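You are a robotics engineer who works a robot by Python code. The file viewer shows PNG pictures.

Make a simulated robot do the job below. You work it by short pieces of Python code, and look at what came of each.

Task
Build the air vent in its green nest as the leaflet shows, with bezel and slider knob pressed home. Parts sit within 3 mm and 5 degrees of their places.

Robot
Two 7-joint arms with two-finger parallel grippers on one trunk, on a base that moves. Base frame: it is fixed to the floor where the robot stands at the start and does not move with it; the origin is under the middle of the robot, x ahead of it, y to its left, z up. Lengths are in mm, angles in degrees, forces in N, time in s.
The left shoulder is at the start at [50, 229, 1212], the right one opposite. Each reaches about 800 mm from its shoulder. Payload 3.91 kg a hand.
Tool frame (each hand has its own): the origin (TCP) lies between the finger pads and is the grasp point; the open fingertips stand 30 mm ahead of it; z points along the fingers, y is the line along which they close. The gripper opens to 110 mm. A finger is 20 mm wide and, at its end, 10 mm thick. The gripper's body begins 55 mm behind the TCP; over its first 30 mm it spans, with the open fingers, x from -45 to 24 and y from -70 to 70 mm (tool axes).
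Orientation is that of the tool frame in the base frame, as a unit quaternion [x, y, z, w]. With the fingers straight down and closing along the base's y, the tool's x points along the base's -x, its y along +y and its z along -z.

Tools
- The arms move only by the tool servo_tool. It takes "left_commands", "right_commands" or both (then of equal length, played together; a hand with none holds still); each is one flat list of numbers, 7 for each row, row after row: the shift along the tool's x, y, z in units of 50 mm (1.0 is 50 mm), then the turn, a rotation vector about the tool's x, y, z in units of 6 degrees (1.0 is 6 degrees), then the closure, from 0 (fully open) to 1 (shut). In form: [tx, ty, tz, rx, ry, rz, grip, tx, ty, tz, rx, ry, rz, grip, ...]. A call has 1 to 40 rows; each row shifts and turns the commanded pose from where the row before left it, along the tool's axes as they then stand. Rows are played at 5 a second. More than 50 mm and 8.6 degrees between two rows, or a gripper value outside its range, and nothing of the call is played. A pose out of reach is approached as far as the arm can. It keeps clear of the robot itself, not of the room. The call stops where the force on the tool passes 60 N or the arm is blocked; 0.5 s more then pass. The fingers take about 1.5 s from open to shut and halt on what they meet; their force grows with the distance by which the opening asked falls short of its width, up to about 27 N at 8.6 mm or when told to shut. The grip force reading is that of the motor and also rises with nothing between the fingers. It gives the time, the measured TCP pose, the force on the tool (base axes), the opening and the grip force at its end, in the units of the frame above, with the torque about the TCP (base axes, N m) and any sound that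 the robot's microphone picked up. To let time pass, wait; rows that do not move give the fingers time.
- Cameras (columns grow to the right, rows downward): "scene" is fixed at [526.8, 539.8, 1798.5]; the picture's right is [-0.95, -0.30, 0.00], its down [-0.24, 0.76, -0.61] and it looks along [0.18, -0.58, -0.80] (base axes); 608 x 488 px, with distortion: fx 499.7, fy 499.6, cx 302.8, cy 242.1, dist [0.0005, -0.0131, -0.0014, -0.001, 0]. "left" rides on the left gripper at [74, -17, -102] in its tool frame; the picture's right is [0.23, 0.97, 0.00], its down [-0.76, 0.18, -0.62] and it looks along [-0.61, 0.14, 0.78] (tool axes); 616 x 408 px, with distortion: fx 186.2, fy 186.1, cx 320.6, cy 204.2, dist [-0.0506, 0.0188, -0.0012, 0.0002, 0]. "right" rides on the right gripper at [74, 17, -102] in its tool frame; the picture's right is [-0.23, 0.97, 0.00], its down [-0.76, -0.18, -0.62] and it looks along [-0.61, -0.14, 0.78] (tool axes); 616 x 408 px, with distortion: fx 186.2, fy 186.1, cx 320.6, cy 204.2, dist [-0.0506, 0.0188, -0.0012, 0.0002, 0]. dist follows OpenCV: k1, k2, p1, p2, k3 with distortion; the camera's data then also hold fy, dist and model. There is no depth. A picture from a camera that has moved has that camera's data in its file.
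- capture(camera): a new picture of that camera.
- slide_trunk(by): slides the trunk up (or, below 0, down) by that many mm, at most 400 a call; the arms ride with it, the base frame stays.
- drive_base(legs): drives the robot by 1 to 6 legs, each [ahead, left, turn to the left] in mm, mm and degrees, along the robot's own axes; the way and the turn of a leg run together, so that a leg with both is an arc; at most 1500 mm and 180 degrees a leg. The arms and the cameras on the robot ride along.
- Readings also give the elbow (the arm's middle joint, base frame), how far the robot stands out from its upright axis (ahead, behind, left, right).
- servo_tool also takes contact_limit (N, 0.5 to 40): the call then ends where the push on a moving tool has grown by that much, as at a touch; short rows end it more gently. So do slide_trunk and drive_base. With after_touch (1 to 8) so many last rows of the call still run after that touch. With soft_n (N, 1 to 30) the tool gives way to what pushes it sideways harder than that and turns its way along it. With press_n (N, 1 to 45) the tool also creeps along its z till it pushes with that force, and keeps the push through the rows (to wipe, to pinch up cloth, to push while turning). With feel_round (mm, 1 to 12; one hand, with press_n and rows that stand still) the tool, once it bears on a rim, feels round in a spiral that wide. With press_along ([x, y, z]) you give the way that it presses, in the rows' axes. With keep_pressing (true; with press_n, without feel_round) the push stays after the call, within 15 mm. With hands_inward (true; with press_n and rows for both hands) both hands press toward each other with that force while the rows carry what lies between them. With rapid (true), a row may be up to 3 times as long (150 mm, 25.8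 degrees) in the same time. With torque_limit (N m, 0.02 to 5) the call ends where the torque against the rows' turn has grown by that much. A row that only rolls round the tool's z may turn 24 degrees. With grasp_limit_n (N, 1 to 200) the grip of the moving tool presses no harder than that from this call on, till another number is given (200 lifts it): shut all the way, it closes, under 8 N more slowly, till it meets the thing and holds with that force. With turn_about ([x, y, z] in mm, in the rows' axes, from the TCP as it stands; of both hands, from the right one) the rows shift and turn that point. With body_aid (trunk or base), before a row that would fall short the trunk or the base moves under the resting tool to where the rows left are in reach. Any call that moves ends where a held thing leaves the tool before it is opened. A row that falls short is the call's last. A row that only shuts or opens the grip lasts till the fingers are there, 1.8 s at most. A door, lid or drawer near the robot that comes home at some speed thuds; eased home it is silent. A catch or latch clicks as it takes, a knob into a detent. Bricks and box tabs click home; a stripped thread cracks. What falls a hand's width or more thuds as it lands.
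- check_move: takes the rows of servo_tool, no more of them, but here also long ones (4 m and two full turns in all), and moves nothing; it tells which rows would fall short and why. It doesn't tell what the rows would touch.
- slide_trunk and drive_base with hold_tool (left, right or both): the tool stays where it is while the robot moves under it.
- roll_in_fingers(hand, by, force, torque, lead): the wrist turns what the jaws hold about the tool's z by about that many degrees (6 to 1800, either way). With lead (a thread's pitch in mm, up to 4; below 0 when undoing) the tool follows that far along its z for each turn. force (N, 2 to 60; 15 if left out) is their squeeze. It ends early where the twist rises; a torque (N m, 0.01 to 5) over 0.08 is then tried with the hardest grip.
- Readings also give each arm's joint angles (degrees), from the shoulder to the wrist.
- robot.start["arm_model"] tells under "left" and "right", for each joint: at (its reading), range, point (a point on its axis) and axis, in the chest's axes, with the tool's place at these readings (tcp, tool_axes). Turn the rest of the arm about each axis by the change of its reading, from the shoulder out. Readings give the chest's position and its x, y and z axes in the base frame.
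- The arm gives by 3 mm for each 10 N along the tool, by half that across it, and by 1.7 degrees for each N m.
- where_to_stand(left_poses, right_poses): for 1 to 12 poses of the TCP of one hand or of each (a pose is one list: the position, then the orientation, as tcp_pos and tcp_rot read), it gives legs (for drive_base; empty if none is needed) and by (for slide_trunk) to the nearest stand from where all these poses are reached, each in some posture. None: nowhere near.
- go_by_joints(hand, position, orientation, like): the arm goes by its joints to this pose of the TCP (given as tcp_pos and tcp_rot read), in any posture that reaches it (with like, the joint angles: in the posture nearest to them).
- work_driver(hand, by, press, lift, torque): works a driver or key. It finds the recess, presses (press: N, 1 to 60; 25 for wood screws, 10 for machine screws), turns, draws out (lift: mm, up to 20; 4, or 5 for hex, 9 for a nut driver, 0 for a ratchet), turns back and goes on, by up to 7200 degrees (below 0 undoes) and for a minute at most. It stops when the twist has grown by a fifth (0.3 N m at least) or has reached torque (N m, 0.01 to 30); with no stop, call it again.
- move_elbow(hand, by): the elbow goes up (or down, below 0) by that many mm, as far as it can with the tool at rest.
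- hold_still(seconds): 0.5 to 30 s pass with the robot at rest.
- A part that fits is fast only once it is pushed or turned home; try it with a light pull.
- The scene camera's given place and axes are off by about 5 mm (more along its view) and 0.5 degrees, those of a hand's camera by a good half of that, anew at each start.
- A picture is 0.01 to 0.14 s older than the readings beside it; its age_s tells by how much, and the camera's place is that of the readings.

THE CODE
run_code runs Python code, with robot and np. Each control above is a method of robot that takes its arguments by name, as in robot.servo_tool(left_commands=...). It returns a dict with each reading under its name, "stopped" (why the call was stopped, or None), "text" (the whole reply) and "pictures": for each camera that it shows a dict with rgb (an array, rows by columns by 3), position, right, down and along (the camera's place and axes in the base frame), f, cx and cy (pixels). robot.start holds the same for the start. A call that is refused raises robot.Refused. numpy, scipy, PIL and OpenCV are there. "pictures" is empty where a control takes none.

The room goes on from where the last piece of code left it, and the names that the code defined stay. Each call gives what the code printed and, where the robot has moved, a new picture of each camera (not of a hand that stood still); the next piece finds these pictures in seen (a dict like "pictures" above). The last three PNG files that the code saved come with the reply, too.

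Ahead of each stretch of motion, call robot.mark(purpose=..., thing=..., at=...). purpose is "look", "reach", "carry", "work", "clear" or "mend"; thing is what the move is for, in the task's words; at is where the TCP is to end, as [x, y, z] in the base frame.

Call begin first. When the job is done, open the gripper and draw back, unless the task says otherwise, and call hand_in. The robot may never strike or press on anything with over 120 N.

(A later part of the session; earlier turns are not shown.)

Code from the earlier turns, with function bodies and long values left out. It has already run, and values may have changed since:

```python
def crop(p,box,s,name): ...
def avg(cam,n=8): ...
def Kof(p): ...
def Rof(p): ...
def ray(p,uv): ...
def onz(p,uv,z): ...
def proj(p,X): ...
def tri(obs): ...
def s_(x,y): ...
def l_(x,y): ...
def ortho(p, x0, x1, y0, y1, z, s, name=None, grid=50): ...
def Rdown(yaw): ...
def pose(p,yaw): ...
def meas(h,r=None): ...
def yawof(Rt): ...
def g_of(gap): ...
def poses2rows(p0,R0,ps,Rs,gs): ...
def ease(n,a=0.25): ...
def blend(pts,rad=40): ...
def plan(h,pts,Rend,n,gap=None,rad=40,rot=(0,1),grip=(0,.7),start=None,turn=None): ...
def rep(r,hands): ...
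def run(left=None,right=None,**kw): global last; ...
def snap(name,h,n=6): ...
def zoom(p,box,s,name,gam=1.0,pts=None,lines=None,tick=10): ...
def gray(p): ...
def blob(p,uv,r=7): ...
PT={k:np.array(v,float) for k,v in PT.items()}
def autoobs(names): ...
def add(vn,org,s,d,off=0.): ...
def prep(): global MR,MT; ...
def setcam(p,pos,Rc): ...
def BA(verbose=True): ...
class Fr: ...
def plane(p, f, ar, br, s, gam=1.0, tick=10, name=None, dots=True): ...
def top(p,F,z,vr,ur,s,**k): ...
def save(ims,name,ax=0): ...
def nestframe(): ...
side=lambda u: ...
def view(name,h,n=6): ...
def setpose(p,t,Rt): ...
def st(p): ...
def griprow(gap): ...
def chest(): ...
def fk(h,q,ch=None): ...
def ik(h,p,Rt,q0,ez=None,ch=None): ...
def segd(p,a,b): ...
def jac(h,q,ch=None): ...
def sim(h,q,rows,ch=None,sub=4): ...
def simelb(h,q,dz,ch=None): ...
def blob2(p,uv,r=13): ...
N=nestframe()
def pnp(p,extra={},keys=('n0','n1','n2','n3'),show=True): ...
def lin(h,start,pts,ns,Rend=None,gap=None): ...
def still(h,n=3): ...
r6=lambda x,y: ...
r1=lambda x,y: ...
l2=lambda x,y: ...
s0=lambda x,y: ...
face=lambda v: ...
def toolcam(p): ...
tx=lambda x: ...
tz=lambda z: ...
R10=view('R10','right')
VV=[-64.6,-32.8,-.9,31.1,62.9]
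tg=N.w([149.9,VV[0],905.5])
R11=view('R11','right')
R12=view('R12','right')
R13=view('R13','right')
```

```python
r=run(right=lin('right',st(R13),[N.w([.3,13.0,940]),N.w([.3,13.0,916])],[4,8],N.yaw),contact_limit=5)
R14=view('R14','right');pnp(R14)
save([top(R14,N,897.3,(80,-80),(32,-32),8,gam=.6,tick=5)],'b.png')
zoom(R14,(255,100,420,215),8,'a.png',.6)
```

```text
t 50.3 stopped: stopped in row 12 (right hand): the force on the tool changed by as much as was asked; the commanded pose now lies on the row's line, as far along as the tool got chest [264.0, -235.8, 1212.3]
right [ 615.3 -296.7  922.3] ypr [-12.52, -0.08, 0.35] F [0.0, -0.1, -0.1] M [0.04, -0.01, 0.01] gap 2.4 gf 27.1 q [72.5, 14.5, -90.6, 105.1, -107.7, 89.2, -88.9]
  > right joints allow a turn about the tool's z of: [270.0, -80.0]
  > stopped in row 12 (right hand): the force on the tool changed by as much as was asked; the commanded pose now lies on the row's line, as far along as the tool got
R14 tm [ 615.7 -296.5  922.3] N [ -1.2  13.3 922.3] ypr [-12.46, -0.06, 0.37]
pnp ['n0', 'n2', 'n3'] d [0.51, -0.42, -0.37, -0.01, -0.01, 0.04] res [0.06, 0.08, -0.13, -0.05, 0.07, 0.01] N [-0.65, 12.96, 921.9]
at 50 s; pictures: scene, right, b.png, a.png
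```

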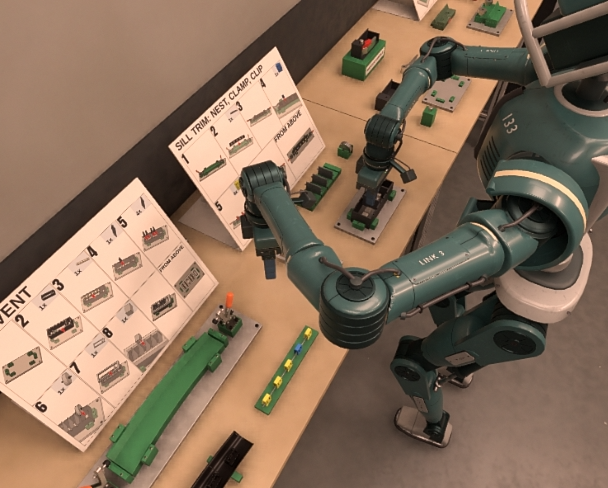

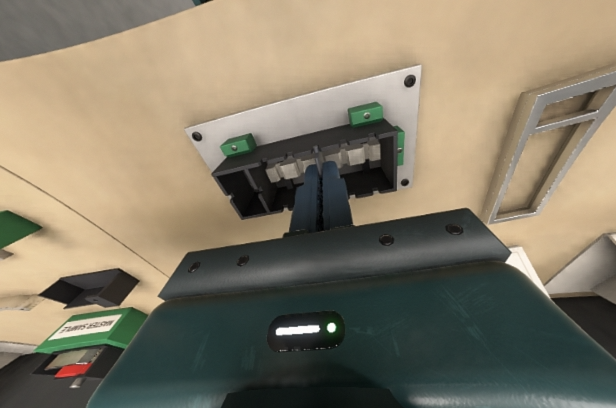

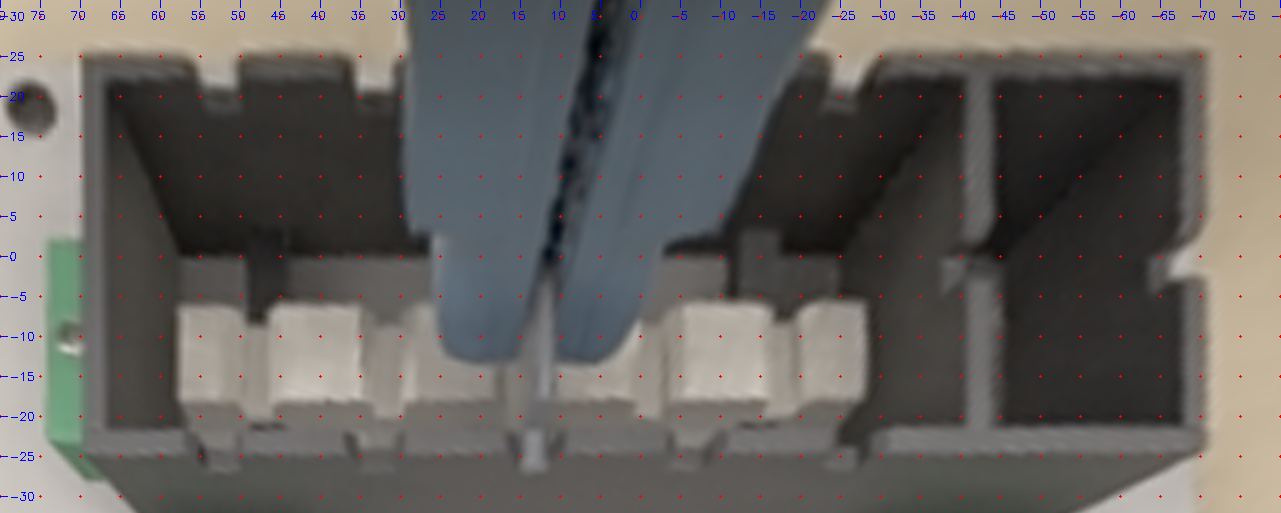

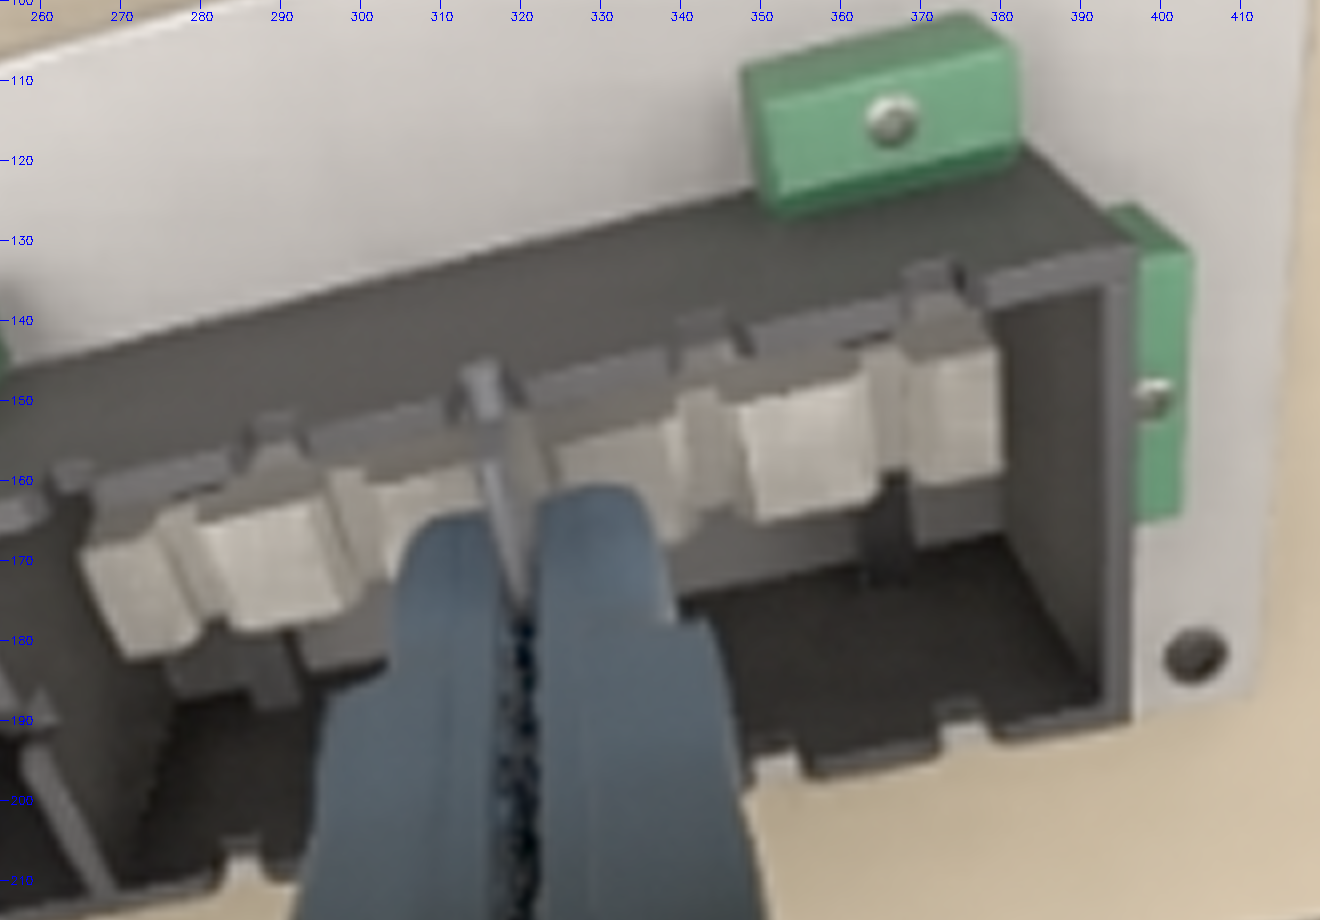

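```python
robot.mark(purpose='clear',thing='vane with the knob tab',at=list(N.w([0,13,960])))
r=run(right=griprow(9.5))
R15=view('R15','right');pnp(R15)
save([top(R15,N,897.3,(80,-80),(32,-32),8,gam=.6,tick=5),top(R15,N,903.5,(80,-80),(32,-32),8,gam=.6,tick=5)],'b.png')
zoom(R15,(255,100,420,215),8,'a.png',.6)
```

```text
t 50.9 stopped: None chest [264.1, -235.8, 1212.3]
right [ 615.2 -296.8  922.3] ypr [-12.52, -0.08, 0.35] F [0.4, 0.2, -0.1] M [0.02, -0.02, 0.0] gap 9.7 gf 0.1 q [72.5, 14.5, -90.6, 105.1, -107.7, 89.2, -88.9]
  > left_mean force: [0.12, -0.1, -0.03]
  > right_mean force: [-0.26, -0.35, 0.06]
  > right joints allow a turn about the tool's z of: [270.0, -80.0]
R15 tm [ 615.5 -296.5  922.2] N [ -1.3  13.2 922.2] ypr [-12.46, -0.05, 0.36]
pnp ['n0', 'n2', 'n3'] d [0.57, -0.43, -0.37, -0.01, -0.01, 0.04] res [0.06, 0.1, -0.1, -0.04, 0.04, -0.02] N [-0.7, 12.9, 921.83]
at 51 s; pictures: scene, right, b.png, a.png
```

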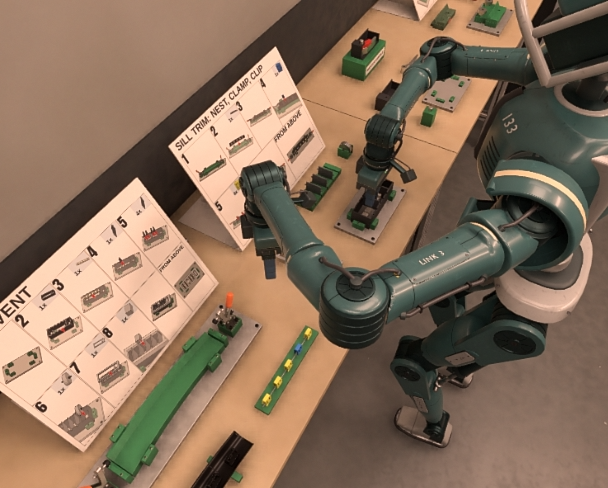

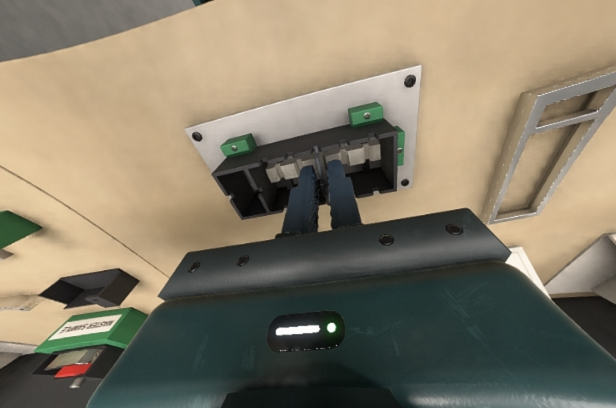

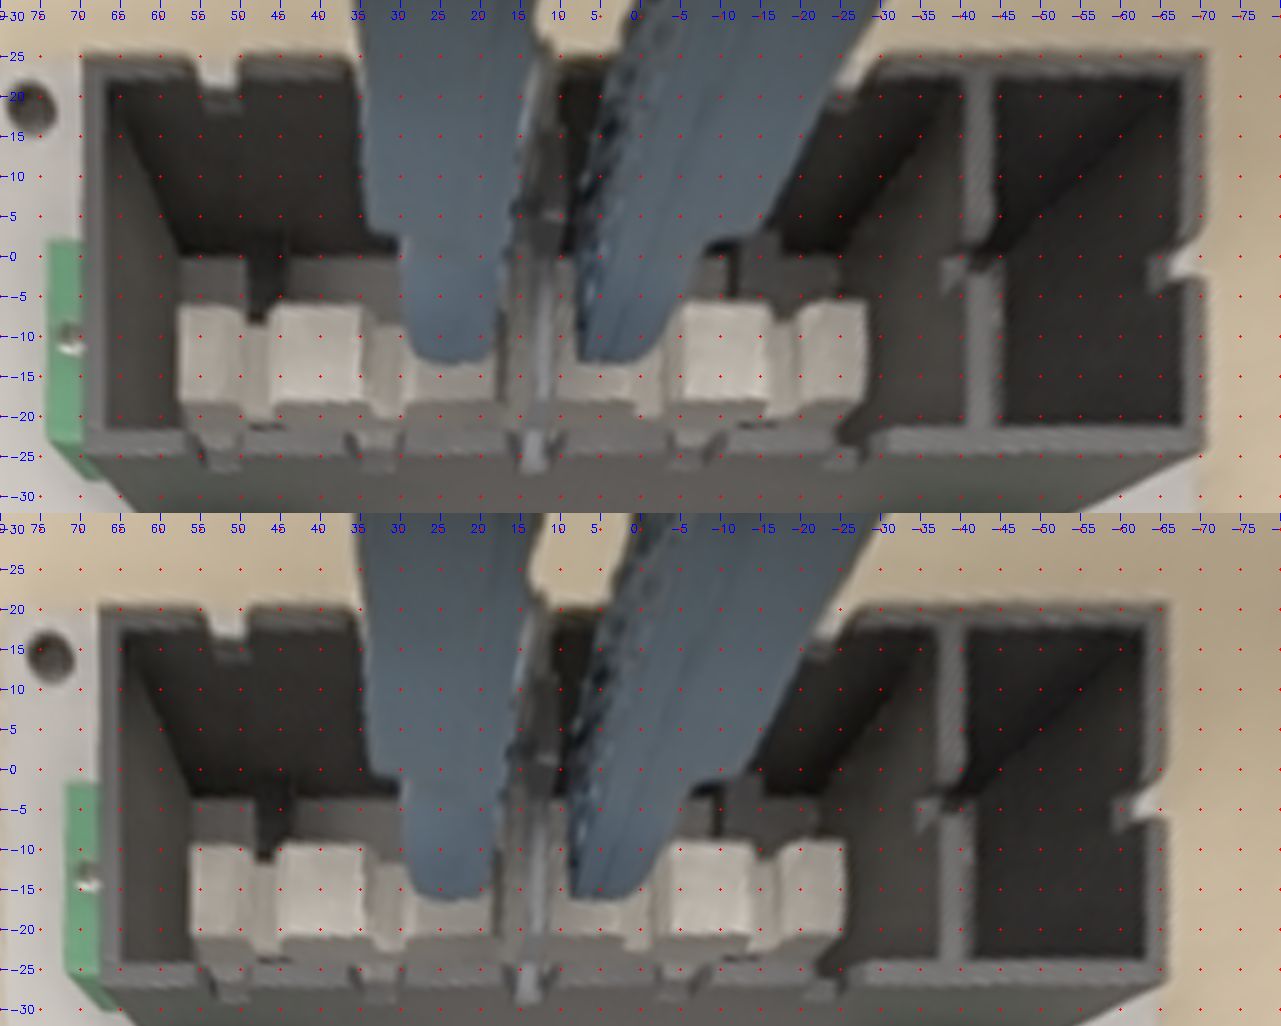

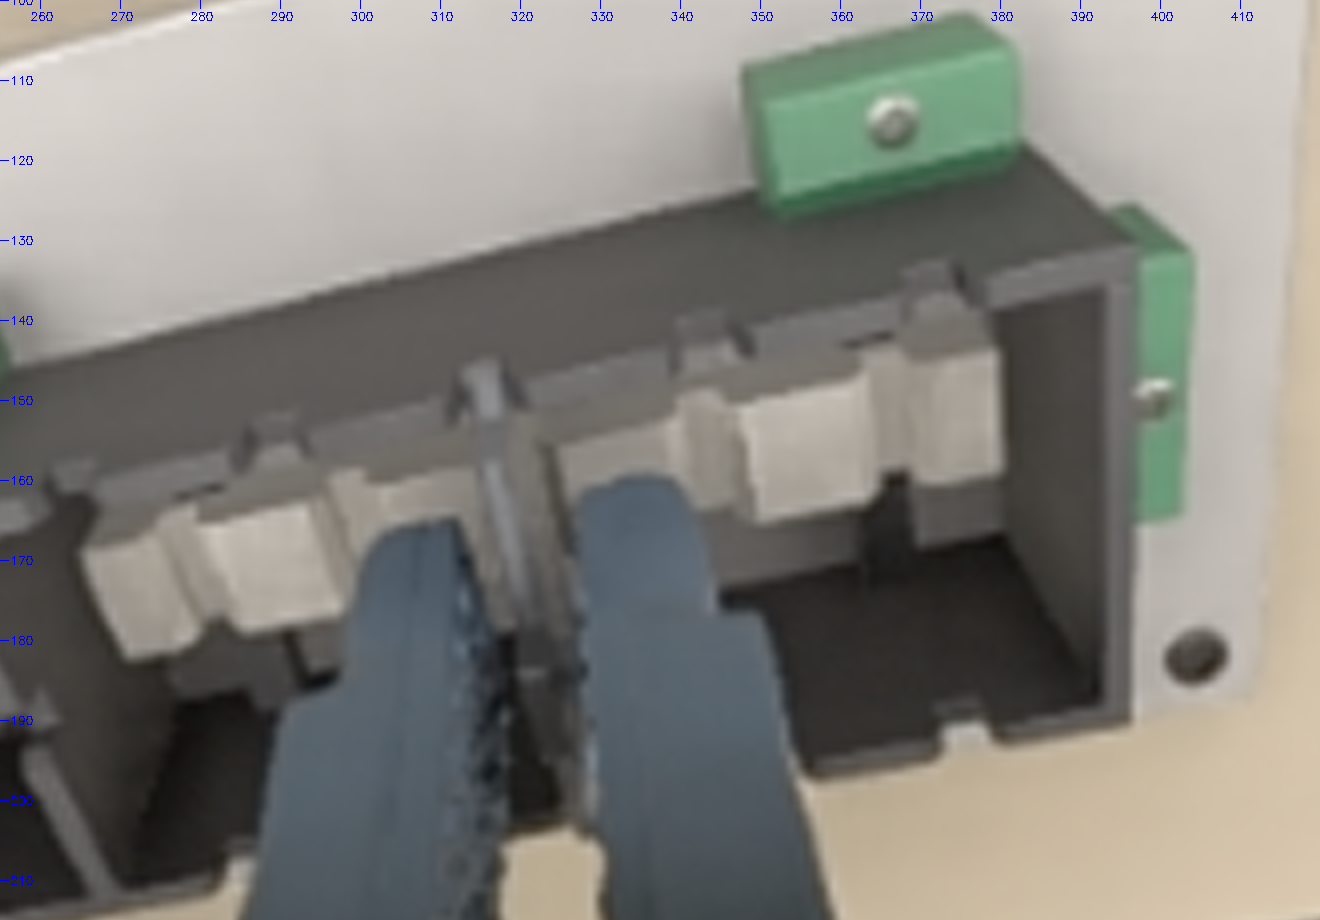

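```python
def pnp2(p,keys=('n0','n1','n2','n3')):
    pnp(p,keys=keys,show=False)
    bad=[k for k,u in p['obs'].items() if np.linalg.norm(proj(p,PT[k])[0]-u)>.45]
    if bad:
        w=max(bad,key=lambda k:np.linalg.norm(proj(p,PT[k])[0]-p['obs'][k])); keys=[k for k in keys if k!=w]
    pnp(p,keys=keys)
cnt=[15]
def look(h='right',keys=('n0','n1','n2','n3')):
    cnt[0]+=1; p=view(h[0].upper()+str(cnt[0]),h); pnp2(p,keys); return p
def fetch_vane(p,i,vs):
    tg=N.w([150,VV[i],906.3]); robot.mark(purpose='reach',thing='vane',at=list(tg))
    r=run(right=plan('right',[p['t']+[0,0,58],N.w([150,VV[i],972]),N.w([150,VV[i],932])],N.yaw,11,start=st(p),rad=28,gap=16,grip=(.25,.7)))
    assert not r['stopped']
    a=look(keys=('n1','n3'))
    r=run(right=plan('right',[tg],N.yaw,4,start=st(a))+griprow(16)+griprow(0))
    b=look(keys=('n1','n3'))
    assert not r['stopped'] and 1.5<r['right_finger_gap']<3.5
    du=150.1-N.l(b['t'])[0]; dz=b['t'][2]-906.76; print('du,dz',du,dz)
    robot.mark(purpose='carry',thing='vane',at=list(N.w([.6-du,vs,921+dz])))
    r=run(right=plan('right',[b['t']+[0,0,76],N.w([5,vs,982]),N.w([-.4-du,vs-.4,958+dz])],N.yaw,11,start=st(b),rad=32))
    c=look(keys=('n0','n2','n3'))
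    r=run(right=lin('right',st(c),[N.w([.75-du,vs,952.5+dz])],[2],N.yaw))
    d=look(keys=('n0','n2','n3'))
    save([top(b,N,890.5,(80,-80),(180,115),8,gam=.7,tick=5),top(d,N,897.3,(80,-80),(32,-32),8,gam=.6,tick=5)],'b.png')
    return d,du,dz
p,du,dz=fetch_vane(R15,1,-27)
```

```text
t 53.5 stopped: None chest [264.2, -235.8, 1212.4]
right [ 752.6 -373.2  930.5] ypr [-12.63, 0.0, 0.0] F [0.0, 0.5, -0.3] M [-0.02, 0.02, 0.02] gap 16.2 gf 0.1 q [76.8, 14.6, -87.0, 76.2, -102.4, 86.6, -117.5]
  > right joints allow a turn about the tool's z of: [310.0, -50.0]
R16 tm [ 753.1 -373.7  930.5] N [149.6 -32.6 930.5] ypr [-12.66, -0.05, 0.04]
pnp ['n1'] d [-0.22, -0.69, 0.28, -0.01, 0.01, 0.01] res [-0.06, 0.02] N [149.56, -33.29, 930.78]
t 55.1 stopped: None chest [264.2, -235.5, 1212.3]
right [ 754.6 -371.6  906.7] ypr [-12.17, 0.01, 0.11] F [0.0, 2.5, -0.3] M [0.07, 0.01, 0.02] gap 2.0 gf 27.4 q [74.8, 13.9, -88.2, 74.4, -103.7, 84.2, -118.8]
  > left_mean force: [0.1, -0.14, 0.36]
  > right_mean force: [0.49, 0.88, 0.13]
  > right joints allow a turn about the tool's z of: [310.0, -50.0]
R17 tm [ 753.7 -372.4  907.3] N [149.9 -31.2 907.3] ypr [-12.2, 0.01, 0.11]
pnp ['n1'] d [-0.06, -1.12, 0.37, -0.01, 0.01, 0.02] res [-0.06, 0.04] N [150.1, -32.26, 907.7]
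du,dz -0.004448836910853515 0.9434884200215947
t 57.7 stopped: None chest [264.1, -235.8, 1212.5]
right [ 605.6 -335.1  957.6] ypr [-12.74, 0.2, -0.25] F [0.9, 0.0, 0.8] M [0.02, 0.0, -0.03] gap 2.0 gf 27.1 q [75.7, 21.8, -87.3, 112.3, -103.2, 92.8, -89.2]
  > right joints allow a turn about the tool's z of: [270.0, -80.0]
R18 tm [ 606.6 -335.7  958.1] N [ -1.6 -27.  958.1] ypr [-12.77, 0.17, -0.26]
pnp ['n0', 'n2'] d [0.27, -0.23, 0.31, -0.0, -0.0, -0.01] res [-0.05, 0.02, 0.03, 0.04] N [-1.31, -27.2, 958.46]
t 58.3 stopped: None chest [264.1, -235.8, 1212.5]
right [ 609.4 -333.6  954.8] ypr [-12.17, -0.35, -0.08] F [0.0, -0.6, 0.5] M [0.01, 0.0, 0.0] gap 2.0 gf 27.5 q [75.4, 21.8, -87.7, 112.1, -104.1, 92.1, -89.9]
  > right joints allow a turn about the tool's z of: [270.0, -80.0]
R19 tm [ 608.9 -334.9  954.3] N [  0.4 -25.8 954.3] ypr [-12.19, -0.3, 0.01]
pnp ['n0', 'n2'] d [-0.32, -0.5, 0.04, -0.01, 0.01, -0.03] res [-0.08, -0.11, 0.01, 0.09] N [0.23, -26.32, 954.39]
at 58 s; pictures: scene, right, b.png
```

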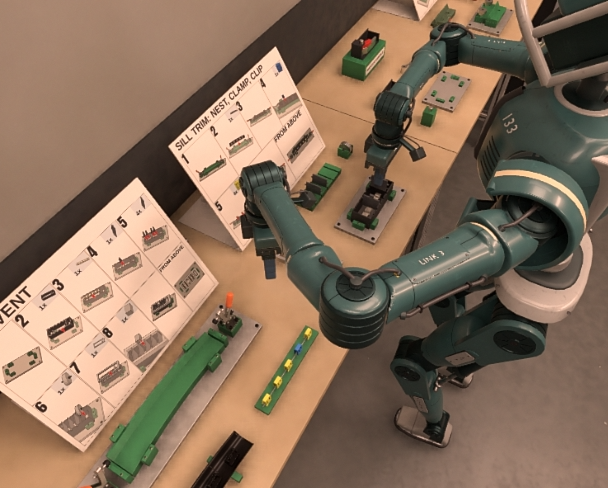

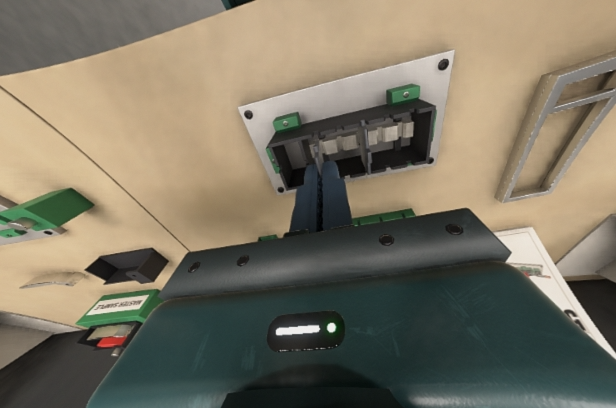

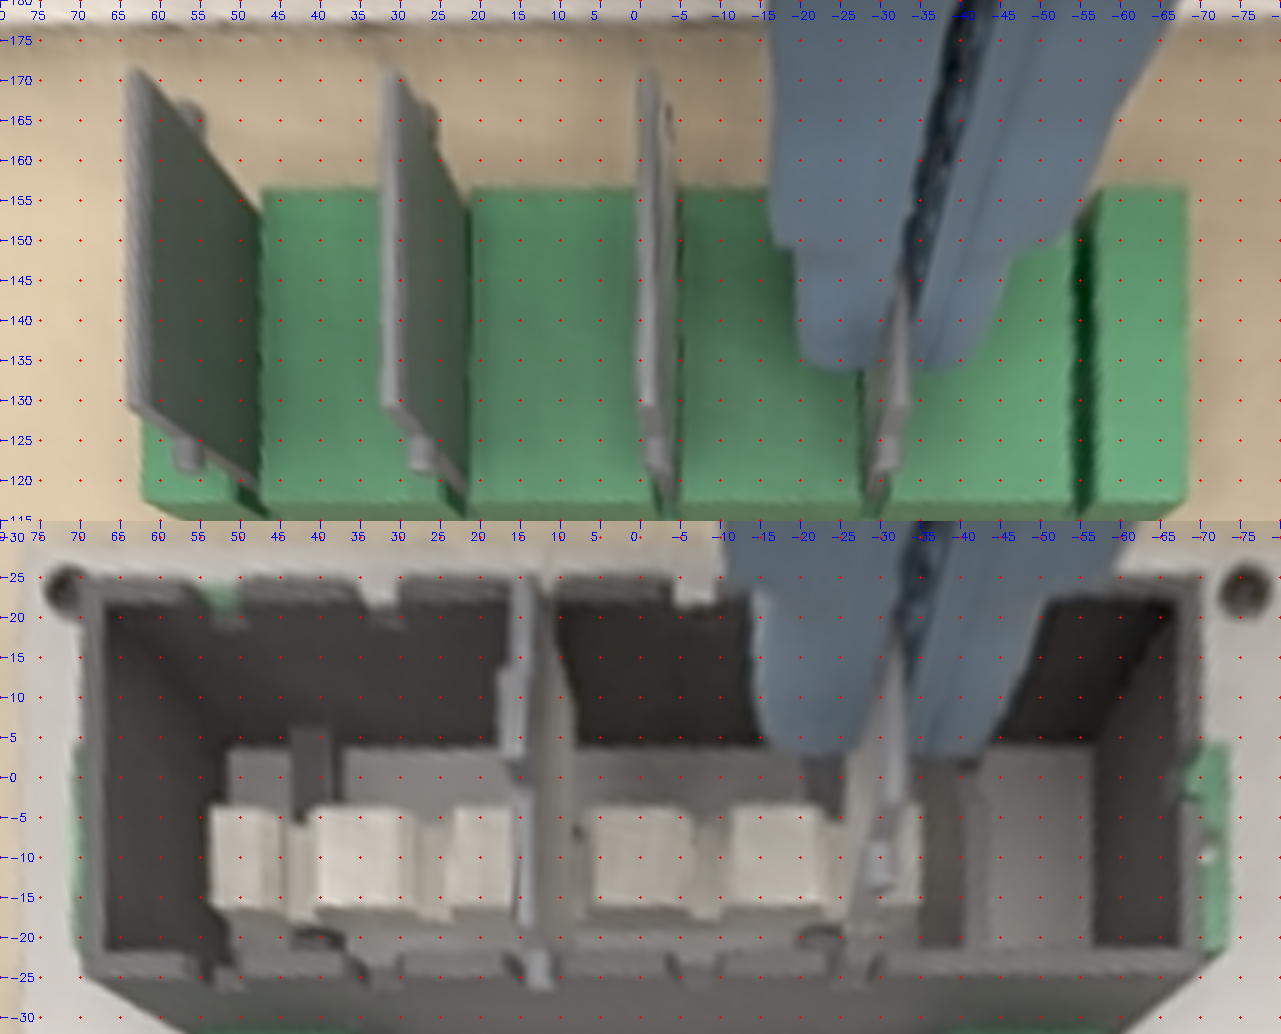

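```python
RN=Rdown(N.yaw)
def seat_vane(p,du,dz,vs,gap=8.5):
    tip=N.l(p['t']+p['R'].apply([-du,0,53+dz])); e=np.array([.75-tip[0],vs-tip[1],0]); print('tip error',e.round(2).tolist())
    t=N.l(p['t'])+e*.8
    r=run(right=lin('right',(p['t'],RN),[N.w([t[0],t[1],t[2]-2]),N.w([t[0],t[1],917.5+dz])],[1,10]),contact_limit=5)
    a=look(keys=('n0','n2','n3'))
    ims=[top(a,N,897.3,(80,-80),(32,-32),8,gam=.6,tick=5)]
    if a['t'][2]-dz<922.8:
        robot.mark(purpose='clear',thing='vane',at=list(a['t']+[0,0,45]))
        r=run(right=griprow(gap)); a=look(keys=('n0','n2','n3')); ims.append(top(a,N,897.3,(80,-80),(32,-32),8,gam=.6,tick=5))
    else: print('NOT DOWN')
    save(ims,'a.png'); return a
p=seat_vane(p,du,dz,-26.9,5.7)
```

```text
tip error [0.24, -0.58, 0.0]
t 59.8 stopped: stopped in row 5 (right hand): the force on the tool changed by as much as was asked; the commanded pose now lies on the row's line, as far along as the tool got chest [264.0, -235.8, 1212.4]
right [ 610.1 -335.9  944.8] ypr [-12.17, -0.35, -0.08] F [-0.3, 1.2, 0.2] M [0.01, -0.02, 0.01] gap 2.0 gf 26.9 q [74.6, 21.9, -88.5, 111.4, -105.2, 91.2, -90.5]
  > right joints allow a turn about the tool's z of: [270.0, -80.0]
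  > stopped in row 5 (right hand): the force on the tool changed by as much as was asked; the commanded pose now lies on the row's line, as far along as the tool got
R20 tm [ 610.7 -336.2  944.9] N [  2.5 -26.6 944.9] ypr [-12.19, -0.31, -0.04]
pnp ['n0', 'n2'] d [-0.42, -0.32, 0.25, -0.0, 0.01, -0.03] res [-0.09, -0.08, 0.03, 0.06] N [2.17, -26.97, 945.12]
NOT DOWN
at 60 s; pictures: scene, right, a.png
```

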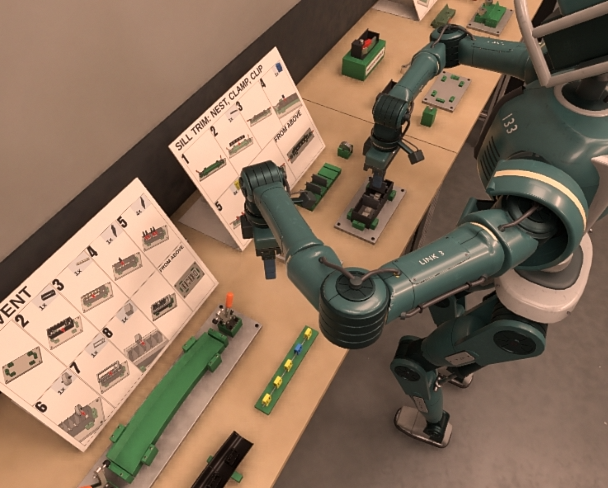

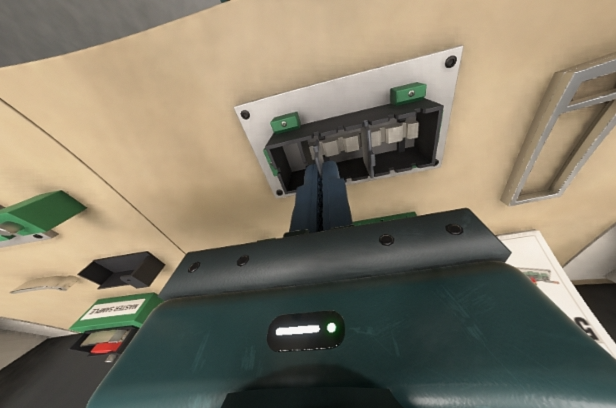

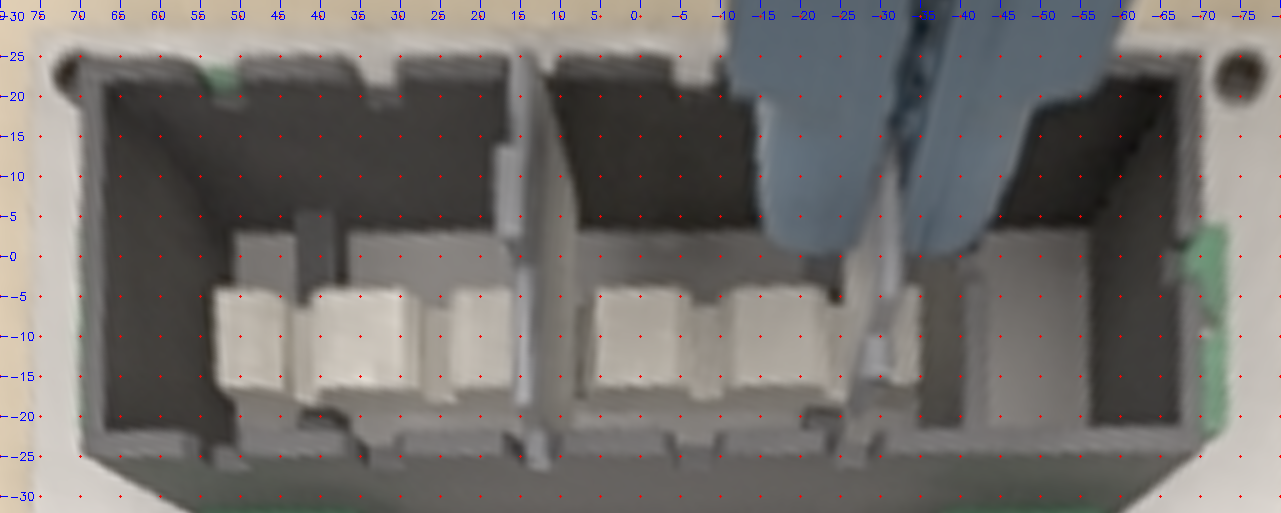

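```python
t=N.l(p['t'])
r=run(right=lin('right',(p['t'],RN),[N.w([t[0]-1.6,t[1],t[2]+.3])],[1])+still('right',1))
p=look(keys=('n0','n2','n1'))
```

```text
t 60.3 stopped: None chest [264.1, -235.8, 1212.5]
right [ 607.6 -336.1  944.3] ypr [-12.29, -0.24, -0.09] F [0.3, -0.3, -0.3] M [0.0, 0.01, -0.02] gap 2.0 gf 27.5 q [74.5, 22.0, -88.6, 111.9, -105.3, 91.2, -90.1]
  > right joints allow a turn about the tool's z of: [270.0, -80.0]
R21 tm [ 607.9 -336.   944.6] N [ -0.3 -27.  944.6] ypr [-12.29, -0.28, -0.04]
pnp ['n0', 'n2', 'n1'] d [0.34, -0.4, 0.45, -0.0, -0.0, -0.03] res [-0.13, -0.06, 0.04, 0.11, 0.05, 0.01] N [0.08, -27.31, 945.01]
at 60 s; pictures: scene
```

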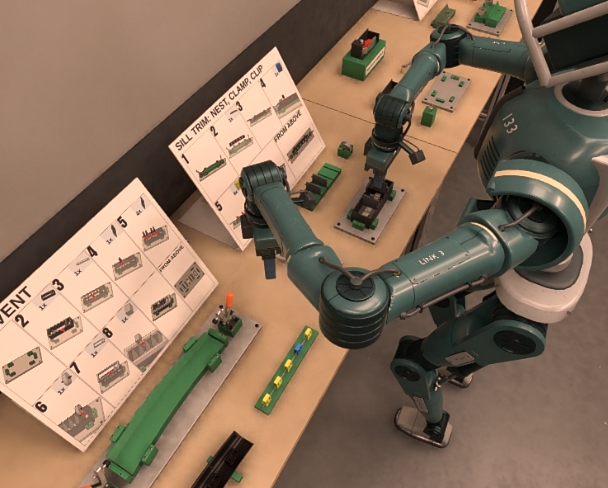

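```python
def seat_vane(p,du,dz,vs,gap=8.5):
    tip=N.l(p['t']+p['R'].apply([-du,0,53+dz])); e=np.array([.65-tip[0],vs-tip[1],0]); print('tip error',e.round(2).tolist())
    t=N.l(p['t'])+e*.7; n=int((t[2]-2-917.5-dz)/3.2)+1
    r=run(right=lin('right',(p['t'],RN),[N.w([t[0],t[1],t[2]-2]),N.w([t[0],t[1],917.5+dz])],[1,n]),contact_limit=5)
    a=look(keys=('n0','n2','n3'))
    ims=[top(a,N,897.3,(80,-80),(32,-32),8,gam=.6,tick=5)]
    if a['t'][2]-dz<922.8:
        robot.mark(purpose='clear',thing='vane',at=list(a['t']+[0,0,45]))
        r=run(right=griprow(gap)); a=look(keys=('n0','n2','n3')); ims.append(top(a,N,897.3,(80,-80),(32,-32),8,gam=.6,tick=5))
    else: print('NOT DOWN')
    save(ims,'a.png'); return a
p=seat_vane(p,du,dz,-26.9,5.7)
```

```text
tip error [0.31, 0.45, 0.0]
t 62.8 stopped: stopped in row 9 (right hand): the force on the tool changed by as much as was asked; the commanded pose now lies on the row's line, as far along as the tool got chest [264.1, -235.8, 1212.4]
right [ 609.2 -334.6  922.5] ypr [-12.17, -0.23, 0.02] F [-0.6, -0.4, -0.3] M [0.0, -0.01, 0.0] gap 2.0 gf 27.1 q [72.5, 21.8, -90.6, 110.4, -108.0, 89.0, -90.8]
  > right joints allow a turn about the tool's z of: [270.0, -80.0]
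  > stopped in row 9 (right hand): the force on the tool changed by as much as was asked; the commanded pose now lies on the row's line, as far along as the tool got
R22 tm [ 609.3 -335.   922.5] N [  0.8 -25.8 922.5] ypr [-12.18, -0.28, 0.01]
pnp ['n0', 'n2'] d [-0.4, -1.27, -0.27, -0.01, 0.0, -0.06] res [-0.08, -0.17, -0.02, 0.12] N [0.74, -27.08, 922.19]
t 63.5 stopped: None chest [264.2, -235.7, 1212.5]
right [ 609.3 -334.6  922.5] ypr [-12.17, -0.23, 0.02] F [-0.2, 0.9, -0.1] M [0.0, 0.0, 0.01] gap 5.7 gf 0.1 q [72.5, 21.8, -90.6, 110.4, -108.0, 89.0, -90.9]
  > left_mean force: [0.12, 0.18, 0.11]
  > right_mean force: [0.18, 0.79, 0.56]
  > right joints allow a turn about the tool's z of: [270.0, -80.0]
R23 tm [ 609.4 -335.   922.4] N [  0.9 -25.7 922.4] ypr [-12.18, -0.27, 0.02]
pnp ['n0', 'n2'] d [-0.4, -1.24, -0.29, -0.01, 0.0, -0.06] res [-0.08, -0.17, -0.02, 0.12] N [0.8, -27.02, 922.16]
at 64 s; pictures: scene, right, a.png
```

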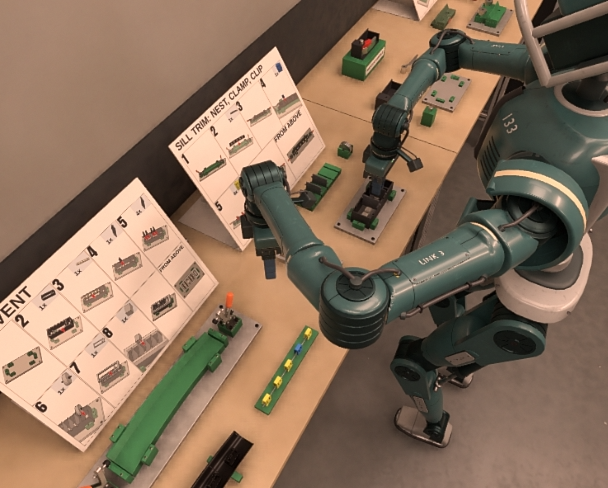

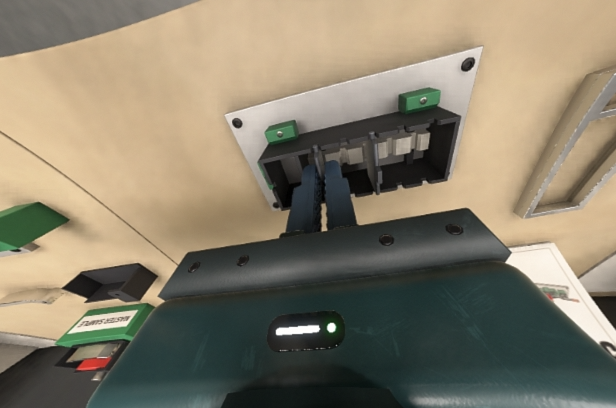

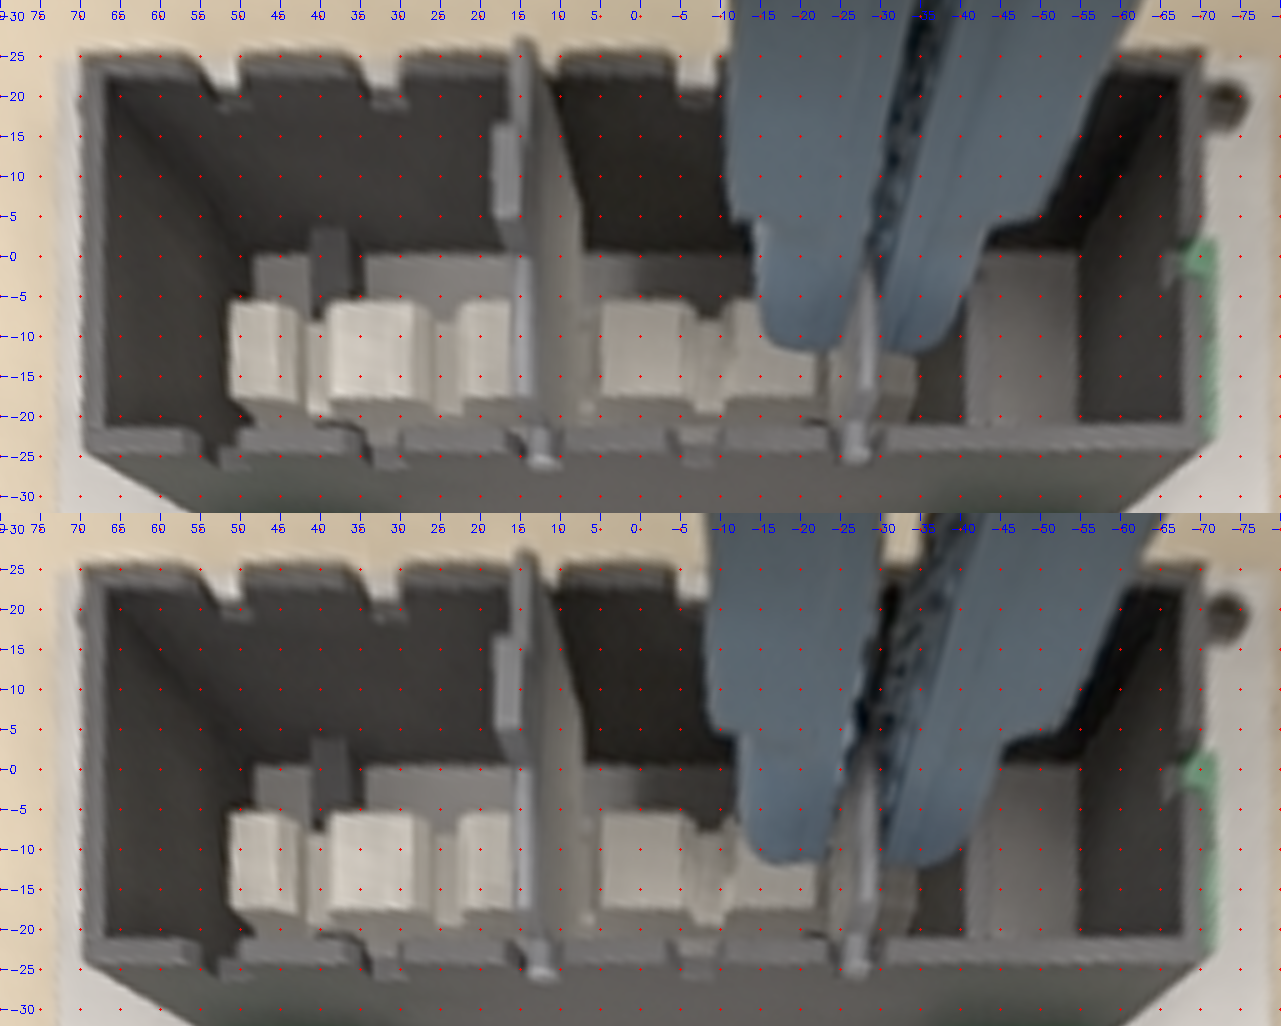

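```python
def fetch_vane(p,i,vs):
    tg=N.w([150,VV[i],906.3]); robot.mark(purpose='reach',thing='vane',at=list(tg))
    up=p['t']+N.R.apply([0,.3,18])
    r=run(right=lin('right',(p['t'],RN),[up],[2])+plan('right',[p['t']+[0,0,58],N.w([150,VV[i],972]),N.w([150,VV[i],932])],N.yaw,10,start=(up,RN),rad=28,gap=16,grip=(.2,.7)))
    assert not r['stopped']
    a=look(keys=('n1','n3'))
    r=run(right=plan('right',[tg],N.yaw,4,start=(a['t'],RN))+griprow(16)+griprow(0))
    b=look(keys=('n1','n3'))
    assert not r['stopped'] and 1.5<r['right_finger_gap']<3.5
    du=150.1-N.l(b['t'])[0]; dz=b['t'][2]-906.76; print('du,dz',du,dz)
    robot.mark(purpose='carry',thing='vane',at=list(N.w([.6-du,vs,921+dz])))
    r=run(right=plan('right',[b['t']+[0,0,76],N.w([4,vs,982]),N.w([.2-du,vs-.2,956+dz])],N.yaw,11,start=(b['t'],RN),rad=30))
    c=look(keys=('n0','n2','n3'))
    t=N.l(c['t']); t[:2]+=.85*(np.array([.65-du,vs])-t[:2])
    r=run(right=lin('right',(c['t'],RN),[N.w([t[0],t[1],952.5+dz]),N.w([t[0],t[1],947.5+dz])],[1,2]),contact_limit=5)
    d=look(keys=('n0','n2','n3'))
    save([top(b,N,890.5,(80,-80),(180,115),8,gam=.7,tick=5),top(d,N,897.3,(80,-80),(32,-32),8,gam=.6,tick=5)],'b.png')
    return d,du,dz
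p,du,dz=fetch_vane(p,2,-7)
```

```text
t 66.3 stopped: None chest [264.2, -235.7, 1212.5]
right [ 759.7 -340.9  933. ] ypr [-12.29, 0.13, 0.1] F [0.1, -0.1, -1.4] M [0.02, -0.04, 0.01] gap 16.2 gf 0.0 q [77.3, 8.9, -87.2, 71.4, -102.1, 86.8, -117.3]
  > right joints allow a turn about the tool's z of: [310.0, -50.0]
R24 tm [ 760.5 -341.9  933.1] N [150.    0.1 933.1] ypr [-12.22, 0.09, 0.03]
pnp ['n1'] d [0.08, -0.94, 0.38, -0.02, 0.01, 0.02] res [-0.06, 0.05] N [150.29, -0.83, 933.5]
t 68.0 stopped: None chest [264.2, -235.7, 1212.5]
right [ 759.1 -341.8  905. ] ypr [-12.29, 0.0, 0.0] F [-0.3, 0.6, -0.1] M [0.04, 0.02, -0.03] gap 1.9 gf 26.5 q [74.9, 8.3, -88.7, 69.6, -103.7, 84.0, -117.9]
  > left_mean force: [-0.08, 0.43, 0.07]
  > right_mean force: [0.11, 0.13, -0.22]
  > right joints allow a turn about the tool's z of: [310.0, -50.0]
R25 tm [ 759.4 -342.2  906. ] N [149.   -0.5 906. ] ypr [-12.23, 0.03, 0.01]
pnp ['n1'] d [0.52, 0.01, -0.18, 0.0, -0.01, 0.01] res [0.02, 0.02] N [149.46, -0.35, 905.84]
du,dz 0.6422510324574375 -0.9223137677579416
t 70.7 stopped: None chest [264.1, -235.8, 1212.9]
right [ 612.2 -316.6  954.4] ypr [-12.29, 0.0, 0.0] F [-0.4, 0.5, 0.1] M [0.02, 0.03, -0.04] gap 1.9 gf 27.0 q [75.5, 18.2, -88.1, 109.4, -103.8, 92.0, -89.0]
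  > right joints allow a turn about the tool's z of: [270.0, -80.0]
R26 tm [ 611.8 -316.9  954.7] N [ -0.6  -7.5 954.7] ypr [-12.24, 0.01, 0.01]
pnp ['n0', 'n2', 'n3'] d [0.26, -0.14, -1.01, -0.01, -0.0, -0.01] res [0.09, -0.02, -0.03, 0.04, -0.07, -0.07] N [-0.34, -7.55, 953.72]
t 71.7 stopped: None chest [264.1, -235.8, 1212.9]
right [ 612.2 -315.2  947. ] ypr [-12.29, 0.0, 0.0] F [0.1, 0.0, -0.2] M [0.01, 0.0, 0.0] gap 1.9 gf 26.8 q [75.0, 18.1, -88.7, 108.9, -104.6, 91.4, -89.2]
  > right joints allow a turn about the tool's z of: [270.0, -80.0]
R27 tm [ 612.7 -316.   947.2] N [  0.1  -6.4 947.2] ypr [-12.3, 0.0, 0.01]
pnp ['n0', 'n2', 'n3'] d [-0.03, -0.69, -0.24, -0.02, 0.01, 0.03] res [-0.01, 0.11, -0.04, -0.03, -0.02, -0.08] N [0.21, -7.09, 947.01]
at 72 s; pictures: scene, right, b.png
```

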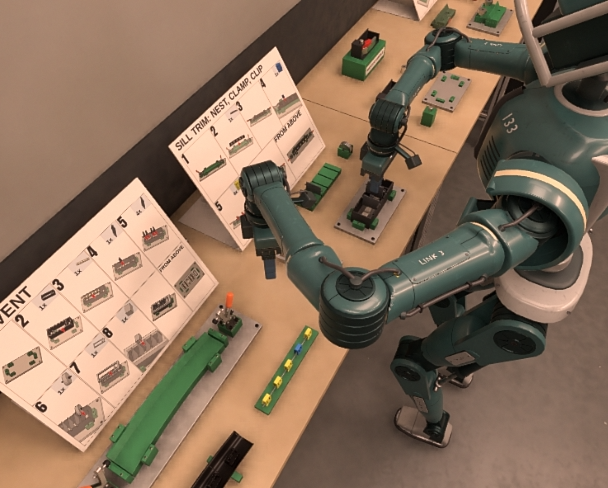

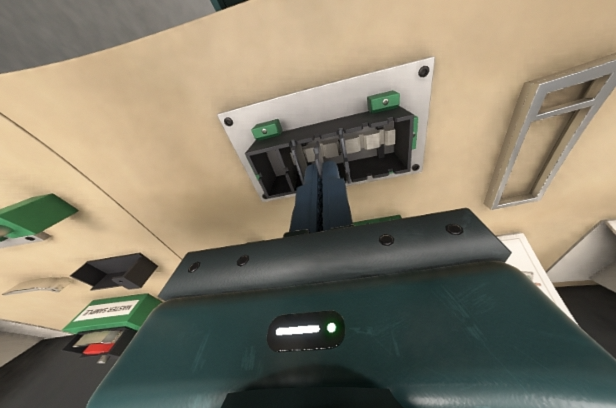

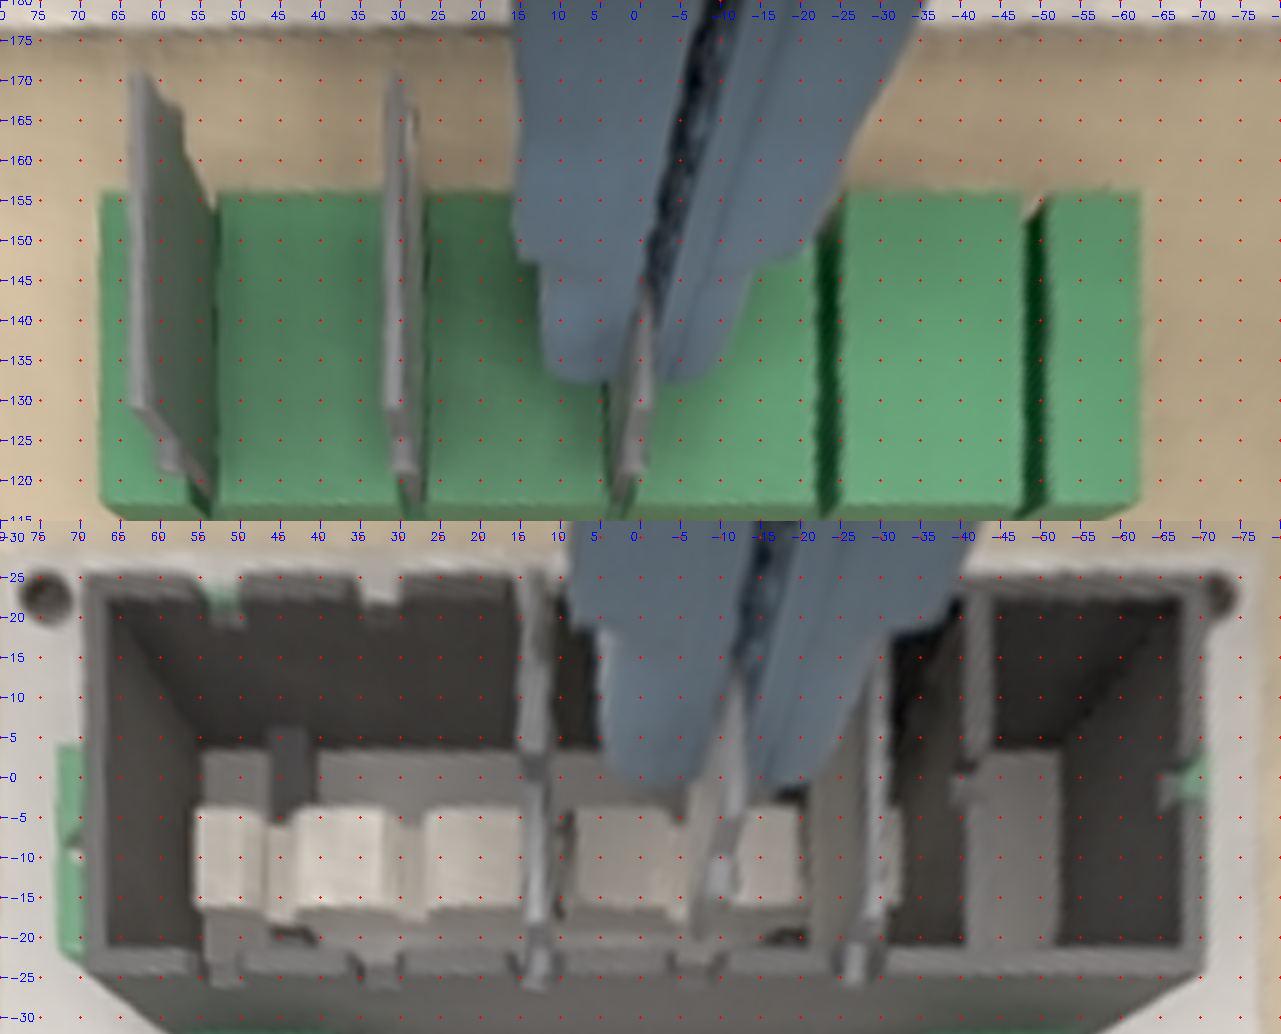

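```python
p=seat_vane(p,du,dz,-7,8.5)
```

```text
tip error [-0.2, 0.1, 0.0]
t 74.5 stopped: stopped in row 10 (right hand): the force on the tool changed by as much as was asked; the commanded pose now lies on the row's line, as far along as the tool got chest [264.1, -235.8, 1212.9]
right [ 612.  -314.9  920.6] ypr [-12.29, 0.0, 0.0] F [-0.6, 0.1, 0.8] M [0.01, 0.0, -0.03] gap 1.9 gf 26.9 q [72.7, 18.0, -91.1, 107.7, -107.6, 88.9, -89.8]
  > right joints allow a turn about the tool's z of: [270.0, -80.0]
  > stopped in row 10 (right hand): the force on the tool changed by as much as was asked; the commanded pose now lies on the row's line, as far along as the tool got
R28 tm [ 612.3 -315.   920.6] N [ -0.6  -5.6 920.6] ypr [-12.29, 0.01, 0.02]
pnp ['n0', 'n2'] d [-0.42, -1.49, 0.15, -0.02, 0.01, 0.02] res [-0.06, 0.07, -0.04, -0.05] N [-0.64, -7.13, 920.73]
t 75.0 stopped: None chest [264.1, -235.8, 1212.9]
right [ 612.  -315.   920.5] ypr [-12.29, 0.0, 0.0] F [1.0, -1.0, 0.4] M [0.01, -0.04, 0.0] gap 7.6 gf 0.1 q [72.7, 18.0, -91.1, 107.6, -107.6, 88.9, -89.8]
  > left_mean force: [-0.18, -0.07, 0.05]
  > right_mean force: [0.04, 0.09, 0.18]
  > right joints allow a turn about the tool's z of: [270.0, -80.0]
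R29 tm [ 612.2 -315.1  920.5] N [ -0.6  -5.7 920.5] ypr [-12.29, 0.02, 0.02]
pnp ['n0', 'n2'] d [-0.44, -1.51, 0.14, -0.02, 0.01, 0.03] res [-0.06, 0.07, -0.05, -0.05] N [-0.66, -7.23, 920.65]
at 75 s; pictures: scene, right, a.png
```

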